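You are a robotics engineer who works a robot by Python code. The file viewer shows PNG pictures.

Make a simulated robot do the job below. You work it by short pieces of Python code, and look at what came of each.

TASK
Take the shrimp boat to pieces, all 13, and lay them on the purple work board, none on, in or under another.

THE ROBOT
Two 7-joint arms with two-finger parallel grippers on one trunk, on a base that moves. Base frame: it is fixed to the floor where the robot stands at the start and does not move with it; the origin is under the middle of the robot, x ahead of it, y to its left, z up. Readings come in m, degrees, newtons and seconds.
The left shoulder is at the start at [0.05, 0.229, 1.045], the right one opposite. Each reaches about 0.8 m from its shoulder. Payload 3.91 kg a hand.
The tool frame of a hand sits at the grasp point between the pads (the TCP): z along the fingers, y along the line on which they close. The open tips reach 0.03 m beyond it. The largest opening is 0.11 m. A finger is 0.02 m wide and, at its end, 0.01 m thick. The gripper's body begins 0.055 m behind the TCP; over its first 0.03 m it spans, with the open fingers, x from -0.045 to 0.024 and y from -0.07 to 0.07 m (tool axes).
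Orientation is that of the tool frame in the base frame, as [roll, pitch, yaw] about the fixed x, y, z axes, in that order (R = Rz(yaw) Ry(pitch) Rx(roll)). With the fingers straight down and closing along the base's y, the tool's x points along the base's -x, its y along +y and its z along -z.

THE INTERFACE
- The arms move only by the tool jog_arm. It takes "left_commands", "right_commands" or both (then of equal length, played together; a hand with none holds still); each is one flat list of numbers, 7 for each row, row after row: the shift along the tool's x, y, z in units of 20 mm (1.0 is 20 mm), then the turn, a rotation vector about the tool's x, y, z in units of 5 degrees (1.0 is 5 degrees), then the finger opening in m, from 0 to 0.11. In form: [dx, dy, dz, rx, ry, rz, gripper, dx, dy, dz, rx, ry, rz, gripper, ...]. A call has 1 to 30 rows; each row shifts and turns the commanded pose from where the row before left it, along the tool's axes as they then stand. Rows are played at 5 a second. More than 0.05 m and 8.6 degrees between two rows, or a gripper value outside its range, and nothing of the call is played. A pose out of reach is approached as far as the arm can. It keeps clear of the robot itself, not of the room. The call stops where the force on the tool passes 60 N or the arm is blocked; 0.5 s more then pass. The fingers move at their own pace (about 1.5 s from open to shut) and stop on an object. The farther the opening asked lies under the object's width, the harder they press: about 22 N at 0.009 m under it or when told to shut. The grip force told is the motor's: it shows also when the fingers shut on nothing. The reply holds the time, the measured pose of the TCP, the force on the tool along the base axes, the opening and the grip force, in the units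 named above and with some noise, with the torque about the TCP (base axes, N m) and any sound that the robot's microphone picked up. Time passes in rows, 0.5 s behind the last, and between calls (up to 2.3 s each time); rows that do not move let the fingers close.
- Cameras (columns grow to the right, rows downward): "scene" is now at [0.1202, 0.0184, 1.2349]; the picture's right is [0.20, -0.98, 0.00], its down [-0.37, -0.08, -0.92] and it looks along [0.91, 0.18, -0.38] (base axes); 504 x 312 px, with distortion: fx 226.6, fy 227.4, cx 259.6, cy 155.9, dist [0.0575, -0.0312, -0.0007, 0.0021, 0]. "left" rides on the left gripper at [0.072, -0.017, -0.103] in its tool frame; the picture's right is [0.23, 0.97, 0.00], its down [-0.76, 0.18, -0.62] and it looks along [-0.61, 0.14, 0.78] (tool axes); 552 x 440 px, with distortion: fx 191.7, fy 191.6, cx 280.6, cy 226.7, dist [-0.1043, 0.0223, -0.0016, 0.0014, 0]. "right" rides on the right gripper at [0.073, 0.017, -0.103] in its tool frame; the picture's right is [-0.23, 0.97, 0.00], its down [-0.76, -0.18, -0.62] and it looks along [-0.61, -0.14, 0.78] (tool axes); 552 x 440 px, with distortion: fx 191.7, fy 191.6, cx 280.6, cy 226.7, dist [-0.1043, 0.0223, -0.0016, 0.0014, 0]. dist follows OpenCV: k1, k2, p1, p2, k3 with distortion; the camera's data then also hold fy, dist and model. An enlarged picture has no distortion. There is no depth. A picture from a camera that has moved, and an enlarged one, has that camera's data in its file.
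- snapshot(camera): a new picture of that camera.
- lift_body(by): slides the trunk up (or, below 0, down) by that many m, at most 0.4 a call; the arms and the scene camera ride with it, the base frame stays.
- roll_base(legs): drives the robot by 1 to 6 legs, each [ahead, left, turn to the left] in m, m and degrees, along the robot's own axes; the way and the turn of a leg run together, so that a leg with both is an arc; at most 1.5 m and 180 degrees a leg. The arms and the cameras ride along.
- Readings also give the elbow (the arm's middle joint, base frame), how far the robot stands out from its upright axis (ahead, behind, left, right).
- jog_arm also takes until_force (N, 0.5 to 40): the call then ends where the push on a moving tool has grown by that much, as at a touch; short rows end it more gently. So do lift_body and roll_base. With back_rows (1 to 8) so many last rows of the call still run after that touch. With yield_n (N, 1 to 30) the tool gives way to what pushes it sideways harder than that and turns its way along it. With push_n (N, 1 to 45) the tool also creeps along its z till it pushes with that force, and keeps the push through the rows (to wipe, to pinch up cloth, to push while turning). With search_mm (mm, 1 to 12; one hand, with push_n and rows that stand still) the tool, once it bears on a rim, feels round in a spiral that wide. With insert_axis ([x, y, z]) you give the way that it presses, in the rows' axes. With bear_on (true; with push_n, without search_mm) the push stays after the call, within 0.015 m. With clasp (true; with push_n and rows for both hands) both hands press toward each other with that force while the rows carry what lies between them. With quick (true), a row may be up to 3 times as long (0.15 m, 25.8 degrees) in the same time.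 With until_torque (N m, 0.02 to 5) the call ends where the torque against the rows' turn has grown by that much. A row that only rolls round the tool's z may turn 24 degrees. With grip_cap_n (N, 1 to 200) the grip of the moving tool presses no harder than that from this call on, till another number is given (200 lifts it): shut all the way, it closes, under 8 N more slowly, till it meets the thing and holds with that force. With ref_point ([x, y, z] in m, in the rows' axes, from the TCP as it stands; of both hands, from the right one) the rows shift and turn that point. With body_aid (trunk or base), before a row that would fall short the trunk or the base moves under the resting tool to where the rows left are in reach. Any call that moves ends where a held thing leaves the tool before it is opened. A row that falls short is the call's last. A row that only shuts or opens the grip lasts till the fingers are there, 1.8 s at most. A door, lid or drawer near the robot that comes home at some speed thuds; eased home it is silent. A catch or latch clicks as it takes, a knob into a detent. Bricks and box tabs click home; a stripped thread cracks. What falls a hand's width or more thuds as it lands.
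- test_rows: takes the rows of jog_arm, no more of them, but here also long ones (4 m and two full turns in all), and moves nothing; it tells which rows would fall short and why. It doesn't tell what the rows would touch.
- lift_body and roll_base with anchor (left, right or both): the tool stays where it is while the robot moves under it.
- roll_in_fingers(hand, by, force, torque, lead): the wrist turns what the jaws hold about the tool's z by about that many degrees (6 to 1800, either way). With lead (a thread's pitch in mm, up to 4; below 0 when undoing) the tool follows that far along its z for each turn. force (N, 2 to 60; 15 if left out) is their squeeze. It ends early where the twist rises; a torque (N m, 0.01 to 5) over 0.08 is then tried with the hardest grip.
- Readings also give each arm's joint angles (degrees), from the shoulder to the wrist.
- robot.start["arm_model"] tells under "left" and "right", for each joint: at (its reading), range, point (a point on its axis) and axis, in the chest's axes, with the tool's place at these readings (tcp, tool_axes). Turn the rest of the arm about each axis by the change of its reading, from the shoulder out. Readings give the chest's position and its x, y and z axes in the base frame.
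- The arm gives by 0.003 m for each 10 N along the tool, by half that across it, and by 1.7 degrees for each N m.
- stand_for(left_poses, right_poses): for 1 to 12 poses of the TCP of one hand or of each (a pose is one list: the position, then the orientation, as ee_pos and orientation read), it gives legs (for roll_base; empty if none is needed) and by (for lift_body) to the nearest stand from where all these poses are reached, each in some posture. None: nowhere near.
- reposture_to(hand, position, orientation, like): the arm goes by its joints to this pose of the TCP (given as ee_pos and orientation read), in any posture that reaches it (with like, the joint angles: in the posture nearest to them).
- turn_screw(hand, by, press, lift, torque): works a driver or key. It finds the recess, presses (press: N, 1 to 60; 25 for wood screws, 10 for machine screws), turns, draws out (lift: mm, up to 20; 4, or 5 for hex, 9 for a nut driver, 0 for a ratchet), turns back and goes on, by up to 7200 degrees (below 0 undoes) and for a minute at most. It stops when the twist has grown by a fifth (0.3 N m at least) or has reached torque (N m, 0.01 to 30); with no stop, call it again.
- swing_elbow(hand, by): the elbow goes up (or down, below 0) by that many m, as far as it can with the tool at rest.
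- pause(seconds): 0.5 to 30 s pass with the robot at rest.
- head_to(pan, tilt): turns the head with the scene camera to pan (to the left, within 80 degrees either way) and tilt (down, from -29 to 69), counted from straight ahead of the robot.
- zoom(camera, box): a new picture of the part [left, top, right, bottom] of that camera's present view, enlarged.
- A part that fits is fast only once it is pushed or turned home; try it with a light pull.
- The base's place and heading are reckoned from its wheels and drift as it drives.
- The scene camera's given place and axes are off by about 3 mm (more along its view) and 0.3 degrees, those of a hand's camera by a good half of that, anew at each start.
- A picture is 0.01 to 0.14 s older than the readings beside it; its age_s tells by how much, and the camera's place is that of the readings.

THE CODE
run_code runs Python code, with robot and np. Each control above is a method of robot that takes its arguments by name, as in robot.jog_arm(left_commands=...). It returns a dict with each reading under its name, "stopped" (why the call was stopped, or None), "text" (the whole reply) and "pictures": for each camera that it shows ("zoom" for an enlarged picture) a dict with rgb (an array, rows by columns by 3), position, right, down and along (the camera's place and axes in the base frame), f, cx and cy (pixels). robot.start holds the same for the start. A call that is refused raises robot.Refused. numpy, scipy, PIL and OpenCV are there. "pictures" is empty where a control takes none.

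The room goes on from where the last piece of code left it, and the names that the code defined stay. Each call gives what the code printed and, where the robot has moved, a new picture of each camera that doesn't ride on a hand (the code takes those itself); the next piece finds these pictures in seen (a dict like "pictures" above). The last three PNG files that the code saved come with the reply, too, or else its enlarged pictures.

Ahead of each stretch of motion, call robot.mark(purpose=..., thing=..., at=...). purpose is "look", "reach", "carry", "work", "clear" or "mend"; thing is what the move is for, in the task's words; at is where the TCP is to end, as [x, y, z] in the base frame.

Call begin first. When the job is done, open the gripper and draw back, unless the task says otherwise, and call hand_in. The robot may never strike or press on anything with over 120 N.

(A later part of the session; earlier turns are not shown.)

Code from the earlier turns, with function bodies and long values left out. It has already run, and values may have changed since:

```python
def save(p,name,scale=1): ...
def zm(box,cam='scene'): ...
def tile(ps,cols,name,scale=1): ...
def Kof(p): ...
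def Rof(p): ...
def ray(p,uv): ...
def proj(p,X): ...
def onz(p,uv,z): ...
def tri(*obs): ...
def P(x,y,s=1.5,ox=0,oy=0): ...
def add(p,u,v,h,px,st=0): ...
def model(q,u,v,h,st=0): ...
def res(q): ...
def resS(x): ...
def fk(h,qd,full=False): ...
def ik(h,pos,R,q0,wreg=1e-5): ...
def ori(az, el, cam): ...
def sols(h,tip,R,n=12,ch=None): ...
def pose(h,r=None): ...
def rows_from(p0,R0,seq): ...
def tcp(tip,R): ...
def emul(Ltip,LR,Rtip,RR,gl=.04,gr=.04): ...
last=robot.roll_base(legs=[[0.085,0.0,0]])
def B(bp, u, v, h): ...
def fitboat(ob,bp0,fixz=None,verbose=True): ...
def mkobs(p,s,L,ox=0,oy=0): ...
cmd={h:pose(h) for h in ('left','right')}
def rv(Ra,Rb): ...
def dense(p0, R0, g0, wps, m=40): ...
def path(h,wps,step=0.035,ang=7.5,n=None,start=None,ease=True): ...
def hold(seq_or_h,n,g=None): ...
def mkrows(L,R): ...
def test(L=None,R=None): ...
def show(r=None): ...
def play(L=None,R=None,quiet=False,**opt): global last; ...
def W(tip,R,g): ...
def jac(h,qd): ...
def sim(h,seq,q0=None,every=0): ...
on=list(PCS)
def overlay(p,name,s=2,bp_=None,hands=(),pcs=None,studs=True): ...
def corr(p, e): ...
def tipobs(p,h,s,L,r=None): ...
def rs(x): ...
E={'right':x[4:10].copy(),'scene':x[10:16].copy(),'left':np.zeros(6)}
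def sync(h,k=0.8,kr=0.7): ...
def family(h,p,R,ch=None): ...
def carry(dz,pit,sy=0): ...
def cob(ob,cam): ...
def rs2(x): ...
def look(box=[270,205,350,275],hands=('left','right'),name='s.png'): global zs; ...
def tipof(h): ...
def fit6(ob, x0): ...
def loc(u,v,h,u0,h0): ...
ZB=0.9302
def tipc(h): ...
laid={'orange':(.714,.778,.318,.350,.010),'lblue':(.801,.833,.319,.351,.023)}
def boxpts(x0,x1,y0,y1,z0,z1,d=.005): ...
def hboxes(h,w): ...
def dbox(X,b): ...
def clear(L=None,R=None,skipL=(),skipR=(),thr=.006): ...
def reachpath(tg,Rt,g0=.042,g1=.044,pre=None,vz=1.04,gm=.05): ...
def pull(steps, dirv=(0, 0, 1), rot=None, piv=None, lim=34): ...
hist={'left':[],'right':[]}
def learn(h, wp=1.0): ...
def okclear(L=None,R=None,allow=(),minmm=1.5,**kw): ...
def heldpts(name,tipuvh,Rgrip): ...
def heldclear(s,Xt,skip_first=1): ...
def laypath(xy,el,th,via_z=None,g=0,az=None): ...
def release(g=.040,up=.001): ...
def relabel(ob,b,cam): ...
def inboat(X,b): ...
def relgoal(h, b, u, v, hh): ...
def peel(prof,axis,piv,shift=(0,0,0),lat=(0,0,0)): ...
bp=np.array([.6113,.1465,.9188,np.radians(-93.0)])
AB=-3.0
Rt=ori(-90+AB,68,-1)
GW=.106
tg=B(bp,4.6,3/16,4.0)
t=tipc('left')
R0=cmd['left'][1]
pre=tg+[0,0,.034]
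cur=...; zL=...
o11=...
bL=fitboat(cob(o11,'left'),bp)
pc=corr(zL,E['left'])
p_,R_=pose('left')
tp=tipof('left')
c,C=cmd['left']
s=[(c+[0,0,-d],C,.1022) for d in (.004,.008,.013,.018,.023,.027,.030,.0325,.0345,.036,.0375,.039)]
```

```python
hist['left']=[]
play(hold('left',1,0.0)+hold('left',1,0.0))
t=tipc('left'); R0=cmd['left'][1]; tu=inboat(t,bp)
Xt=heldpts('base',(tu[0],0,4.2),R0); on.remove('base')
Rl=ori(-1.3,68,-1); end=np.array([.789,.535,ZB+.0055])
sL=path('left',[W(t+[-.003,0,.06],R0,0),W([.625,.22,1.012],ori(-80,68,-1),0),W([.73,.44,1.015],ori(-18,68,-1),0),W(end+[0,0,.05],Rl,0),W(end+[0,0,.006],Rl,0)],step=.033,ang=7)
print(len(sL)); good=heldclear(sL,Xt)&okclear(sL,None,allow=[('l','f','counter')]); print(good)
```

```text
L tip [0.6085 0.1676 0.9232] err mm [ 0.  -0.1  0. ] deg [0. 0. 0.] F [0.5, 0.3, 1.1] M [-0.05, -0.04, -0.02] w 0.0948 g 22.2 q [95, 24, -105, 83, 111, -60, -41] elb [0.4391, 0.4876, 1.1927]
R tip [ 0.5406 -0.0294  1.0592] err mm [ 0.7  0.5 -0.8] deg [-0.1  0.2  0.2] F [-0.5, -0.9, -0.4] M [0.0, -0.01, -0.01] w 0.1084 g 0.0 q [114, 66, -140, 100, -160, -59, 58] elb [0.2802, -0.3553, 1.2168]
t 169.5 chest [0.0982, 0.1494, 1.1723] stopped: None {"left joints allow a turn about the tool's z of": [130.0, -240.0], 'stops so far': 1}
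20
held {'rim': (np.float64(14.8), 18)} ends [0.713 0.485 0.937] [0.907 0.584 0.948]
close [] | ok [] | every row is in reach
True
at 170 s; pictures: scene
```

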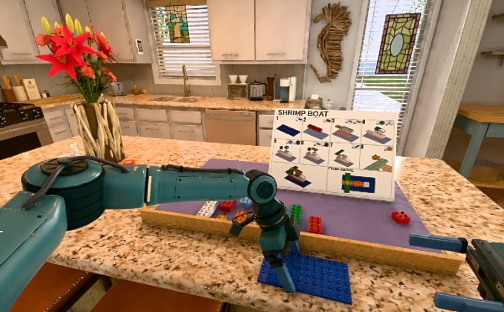

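```python
robot.mark(purpose='carry',thing=cur,at=tcp(end,Rl).tolist()); play(sL)
print(last.get('heard'))
save(robot.snapshot(camera='left')['pictures']['left'],'l.png',2); save(zm([135,155,255,230]),'s.png',2)
```

```text
L tip [0.788  0.5346 0.9448] err mm [-1.1 -0.4  3.1] deg [-0.1 -0.2  0.1] F [0.0, 0.3, -0.8] M [0.0, 0.01, -0.01] w 0.0948 g 21.6 q [96, 36, -113, 44, 106, -58, 5] elb [0.4085, 0.5477, 1.191]
R tip [ 0.5407 -0.0293  1.0591] err mm [ 0.8  0.6 -0.9] deg [-0.1  0.2  0.2] F [-0.1, -0.8, -0.2] M [-0.02, -0.03, -0.04] w 0.1084 g 0.0 q [114, 66, -140, 100, -160, -59, 58] elb [0.2802, -0.3553, 1.2168]
t 174.0 chest [0.0983, 0.1494, 1.1724] stopped: None {"left joints allow a turn about the tool's z of": [170.0, -170.0], 'stops so far': 1}
None
at 174 s; pictures: scene, l.png, s.png
```

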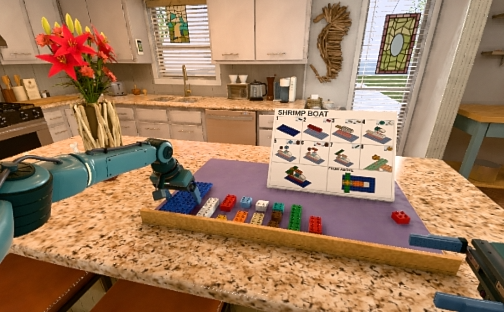

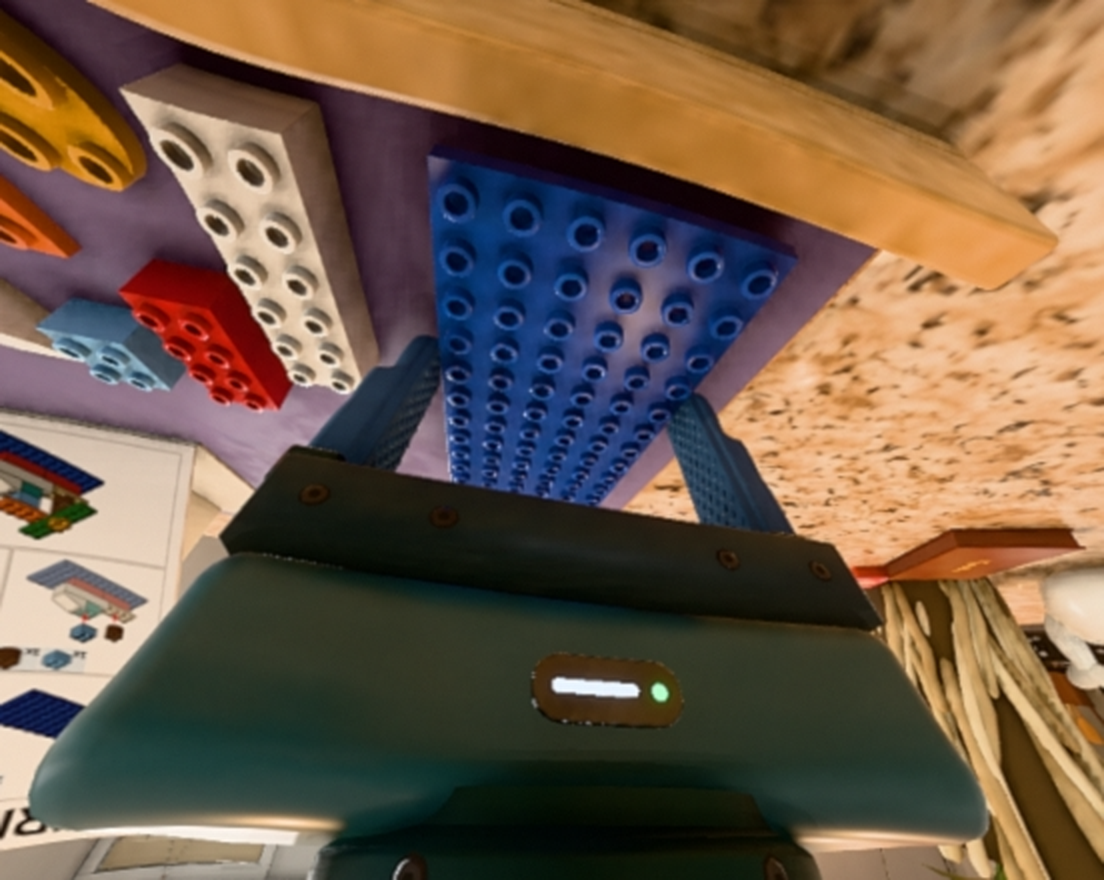

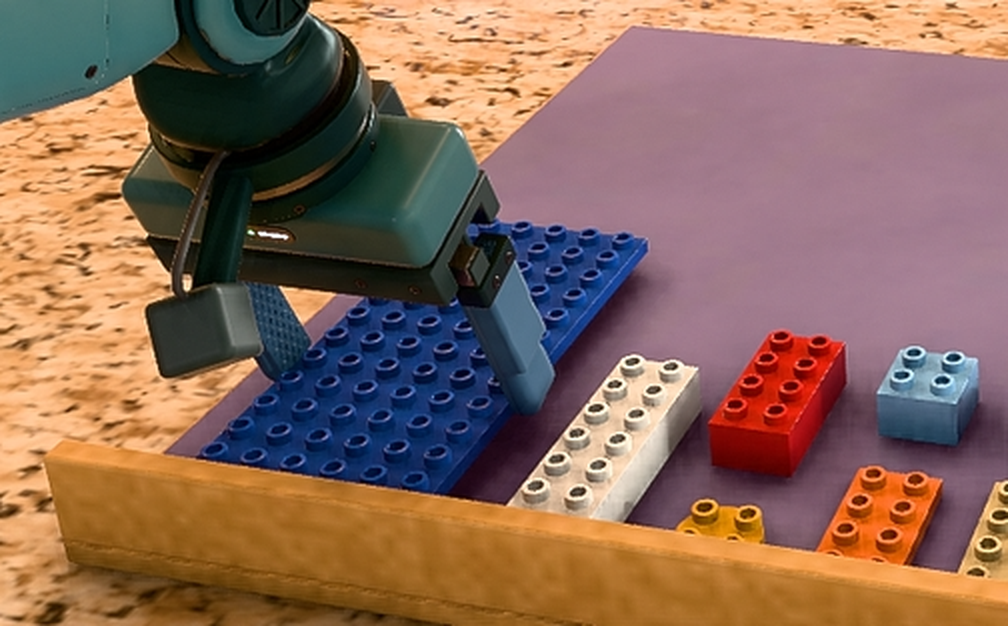

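```python
c,C=cmd['left']
play([(c+[0,0,-d],C,0) for d in (.003,.0055,.0075,.009,.0105,.012,.0135)],until_force=2.5)
if last['stopped'] and abs(last['left_width']-.0948)<.003:
    t=tipc('left'); R0=cmd['left'][1]
    s=path('left',[W(t+[-.008,0,.055],R0,.105),W([.68,.52,1.08],R0,.11),W([.56,.48,1.16],ori(-1.3,72,-1),.11)],start=(*cmd['left'],.105),step=.035)
    laid['base']=(.713,.907,.486,.584,.010)
    if okclear(s,None,skipL=('base',)):
        robot.mark(purpose='clear',thing=cur,at=s[-1][0].tolist())
        play([(cmd['left'][0]+[0,0,.0005],R0,.105)]*2+s)
ps=robot.snapshot(camera='scene')['pictures']['scene']
a=zm([145,165,255,235]); b=zm([230,180,340,245]); tile([a,b],1,'s.png',2.5)
zL=robot.snapshot(camera='left')['pictures']['left']; save(zL,'l.png',2)
```

```text
L tip [0.7862 0.5377 0.9348] err mm [0. 0. 0.] deg [0. 0. 0.] F [0.0, 0.7, -0.3] M [-0.04, 0.02, 0.0] w 0.0948 g 21.7 q [95, 36, -113, 43, 106, -58, 4] elb [0.4094, 0.5432, 1.1869]
R tip [ 0.5408 -0.0295  1.0591] err mm [ 0.7  0.5 -0.9] deg [-0.1  0.2 -0.1] F [0.4, 0.2, -0.2] M [-0.02, -0.02, 0.02] w 0.1084 g 0.0 q [114, 66, -140, 100, -160, -59, 58] elb [0.2802, -0.3553, 1.2168]
t 175.4 chest [0.0981, 0.1494, 1.1724] stopped: stopped in row 5 (left hand): the force on the tool changed by as much as was asked; the commanded pose now lies on the row's line, as far along as the tool got {"left joints allow a turn about the tool's z of": [170.0, -170.0], 'stops so far': 1, 'stopped in row 5 (left hand)': "the force on the tool changed by as much as was asked; the commanded pose now lies on the row's line, as far along as the tool got"}
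close [] | ok [] | every row is in reach
L tip [0.5618 0.4764 1.1609] err mm [ 1.9 -3.7  1. ] deg [0.2 0.2 0.2] F [0.2, -0.3, 0.1] M [-0.01, -0.02, -0.01] w 0.1098 g 0.1 q [136, 63, -111, 103, 103, -92, 37] elb [0.2612, 0.645, 1.2821]
R tip [ 0.5408 -0.0295  1.059 ] err mm [ 0.8  0.5 -1. ] deg [ 0.   0.2 -0. ] F [0.7, 0.0, -0.8] M [-0.04, 0.02, 0.0] w 0.1084 g 0.1 q [114, 66, -140, 100, -160, -59, 58] elb [0.2802, -0.3553, 1.2168]
t 178.8 chest [0.0982, 0.1493, 1.1727] stopped: None {"left joints allow a turn about the tool's z of": [210.0, -130.0], 'stops so far': 1}
at 179 s; pictures: scene, s.png, l.png
```

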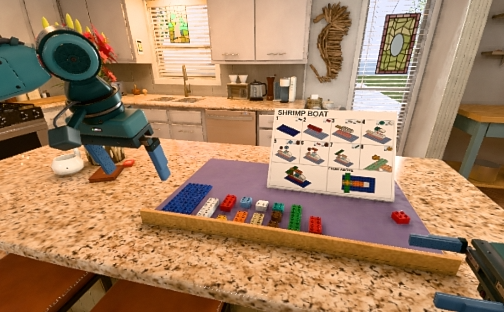

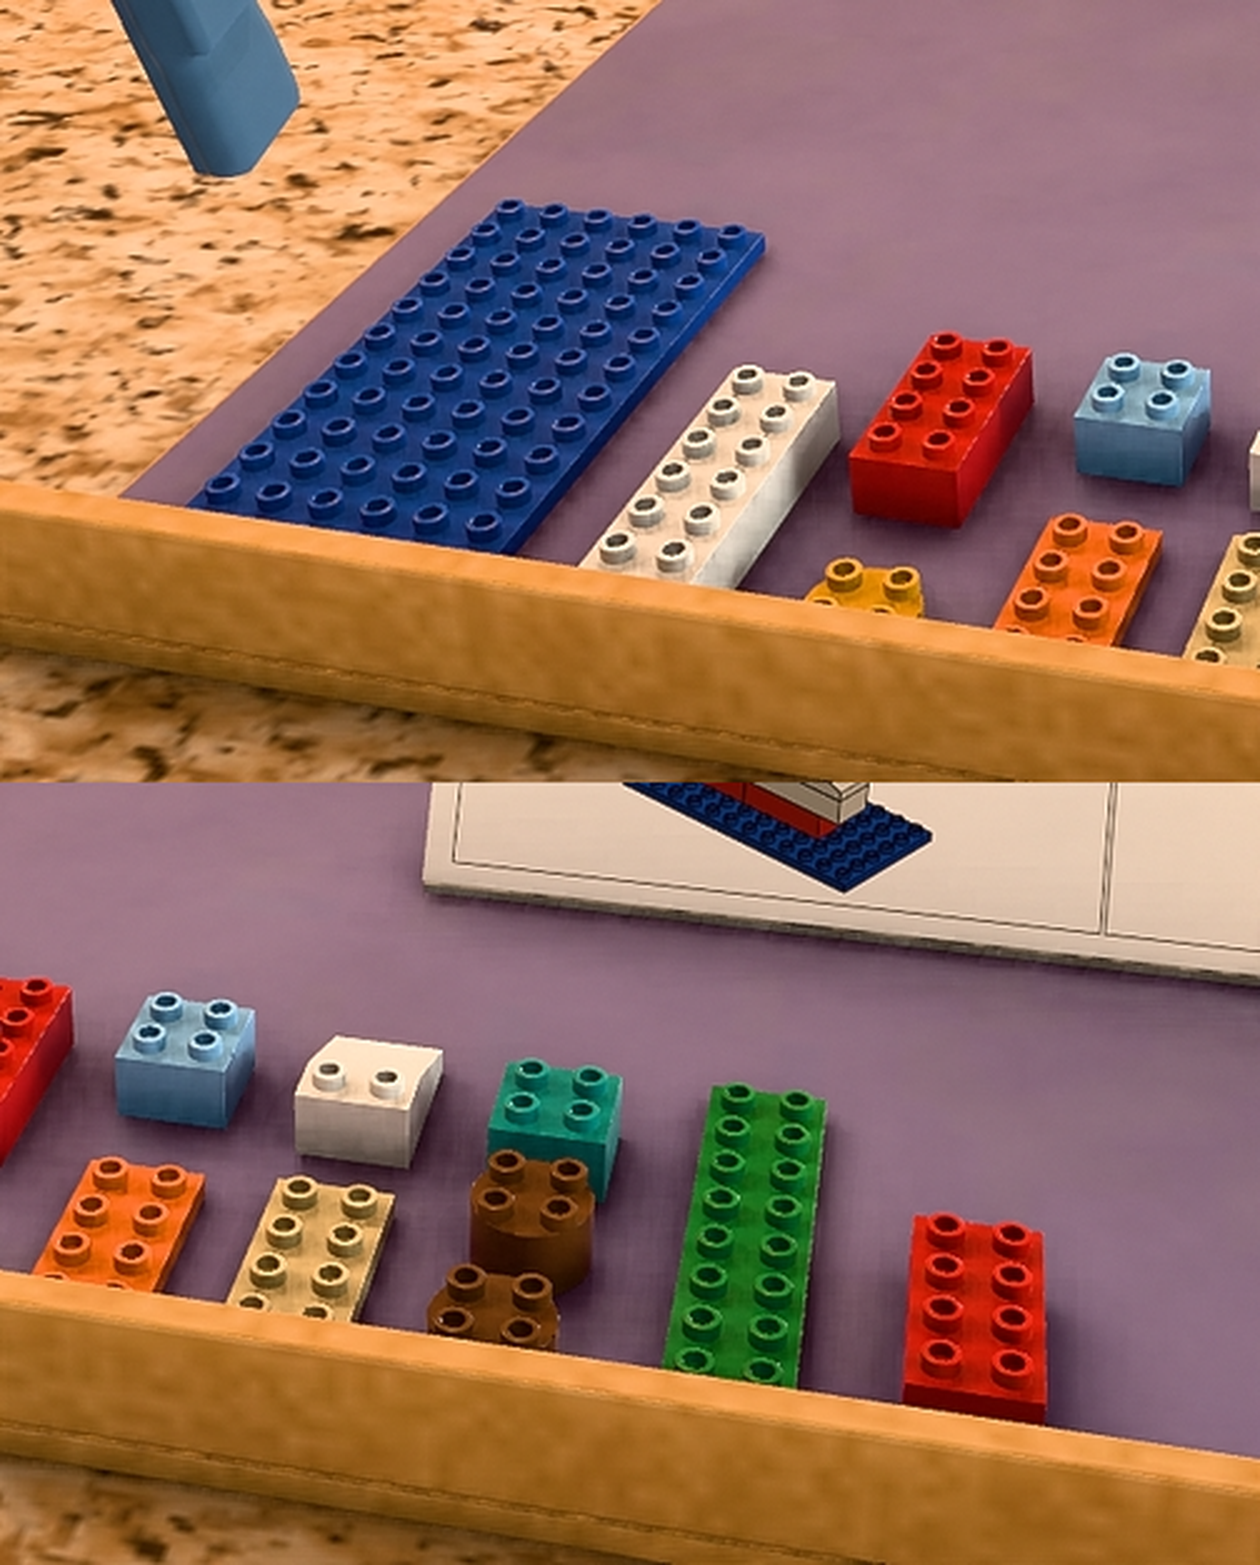

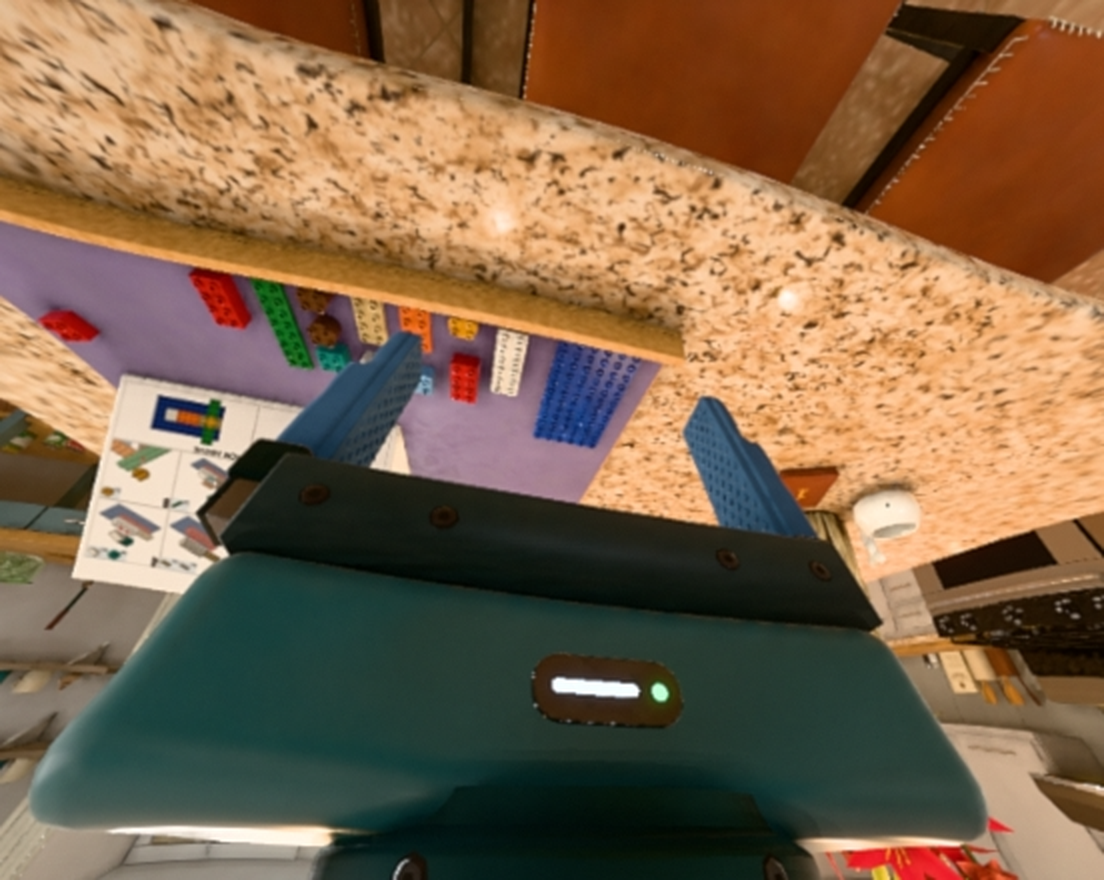

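```python
pc=corr(b,E['scene'])
def ctr(pts,hh): return np.mean([onz(pc,P(x,y,s=2.5,oy=782.5),ZB+hh) for x,y in pts],axis=0)
c1=ctr([(466,1275),(532,1285),(454,1319),(520,1329)],.0228); c2=ctr([(506,1161),(569,1169),(496,1198),(558,1207)],.0228); c3=ctr([(531,1069),(591,1077),(521,1103),(581,1111)],.0228)
print(c1,c2,c3,'gaps mm',(np.linalg.norm(c2-c1)-.032)*1000,(c3[0]-c2[0]-.032)*1000)
print('card',[onz(ps,P(*c,s=3),0.934) for c in [(800,562),(1183,604)]])
save(ps,'s.png',3); save(zm([300,90,440,200],'right'),'r.png',2)
```

```text
[0.7204 0.2319 0.953 ] [0.7675 0.2288 0.953 ] [0.8093 0.2279 0.953 ] gaps mm 15.244803341335954 9.804967839702334
card [array([0.9478, 0.2884, 0.934 ]), array([ 0.9446, -0.1401,  0.934 ])]
at 179 s; pictures: s.png, r.png
```

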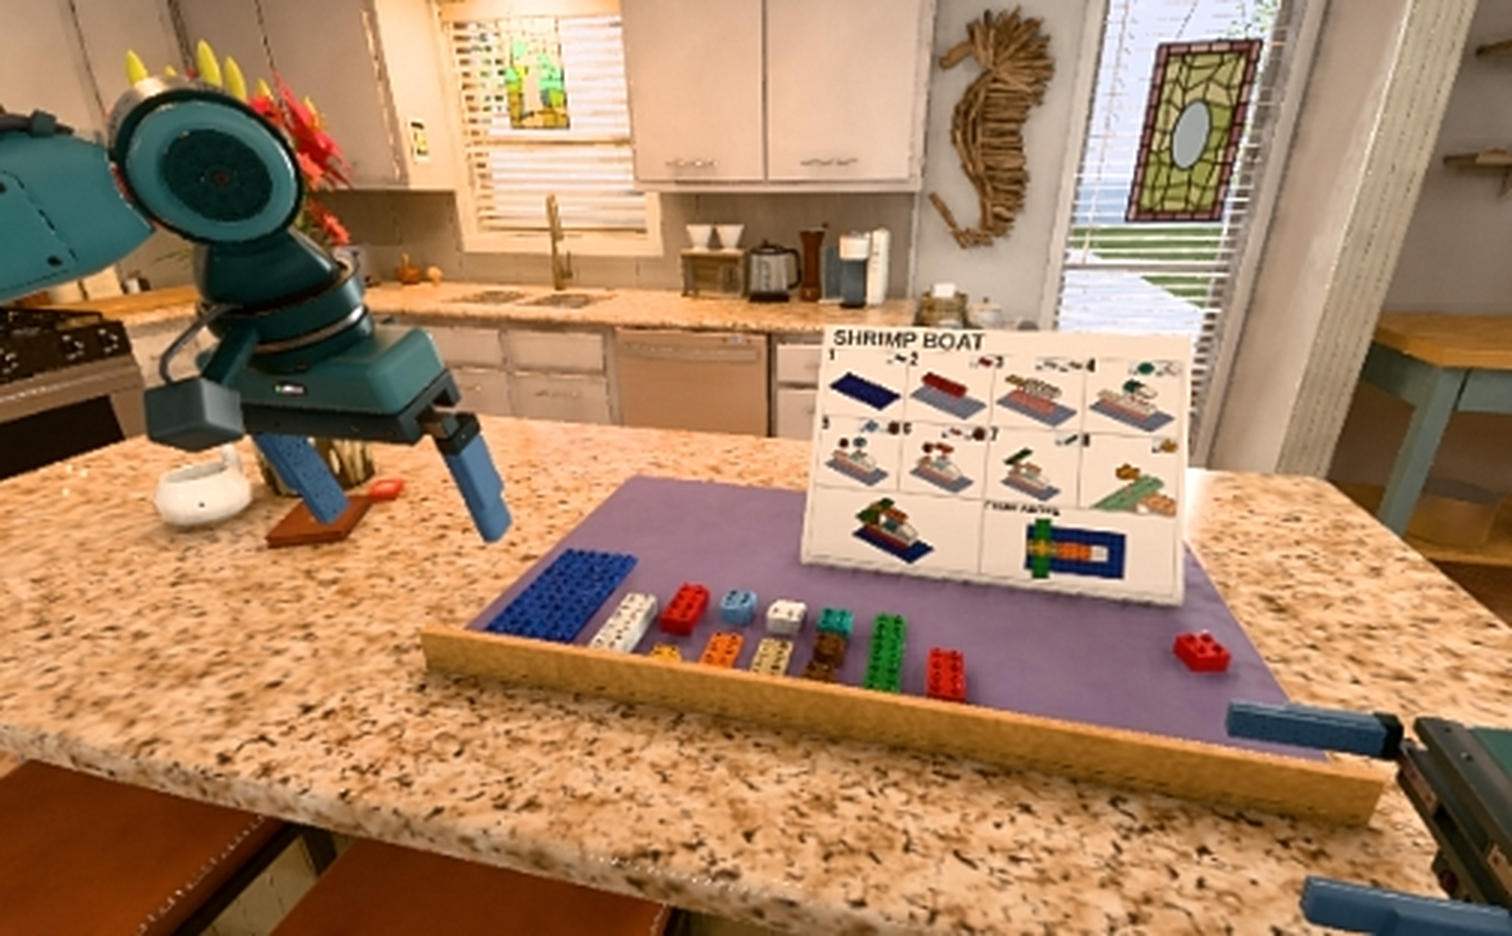

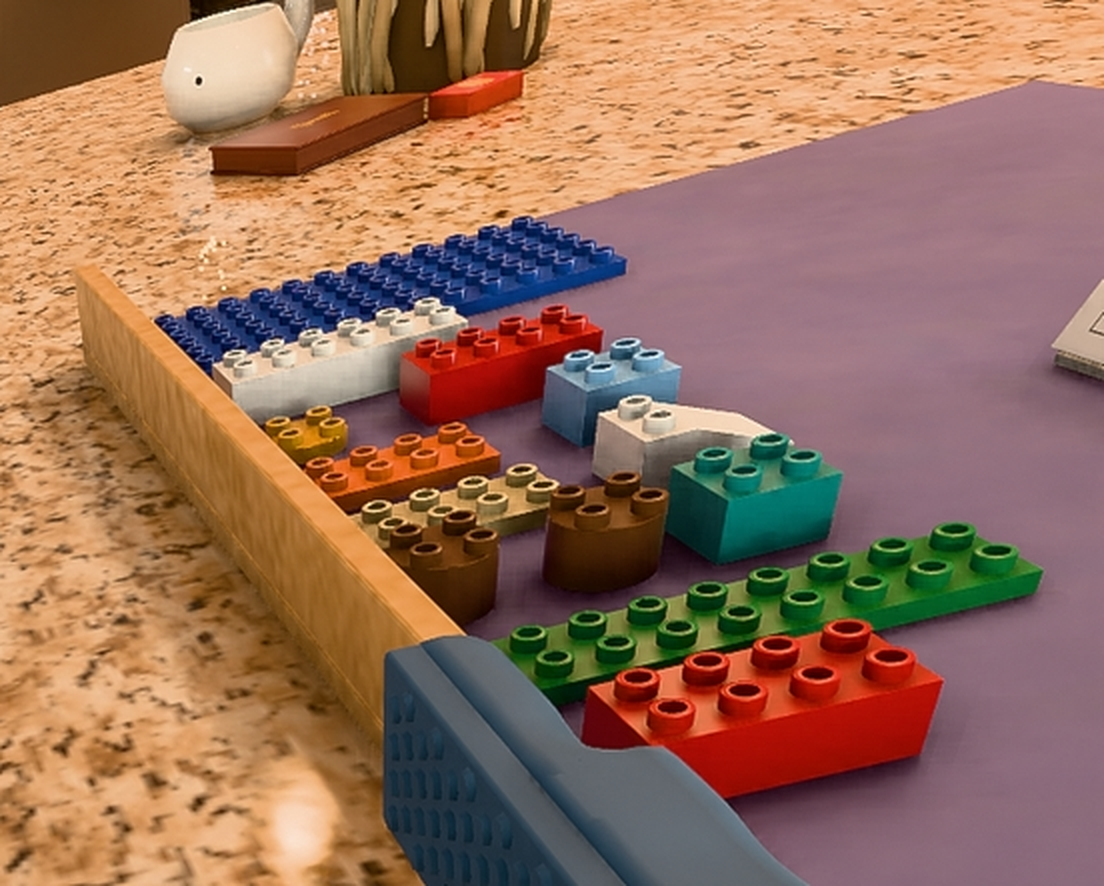

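Request:
hand_in()

```text
Handed in.
```

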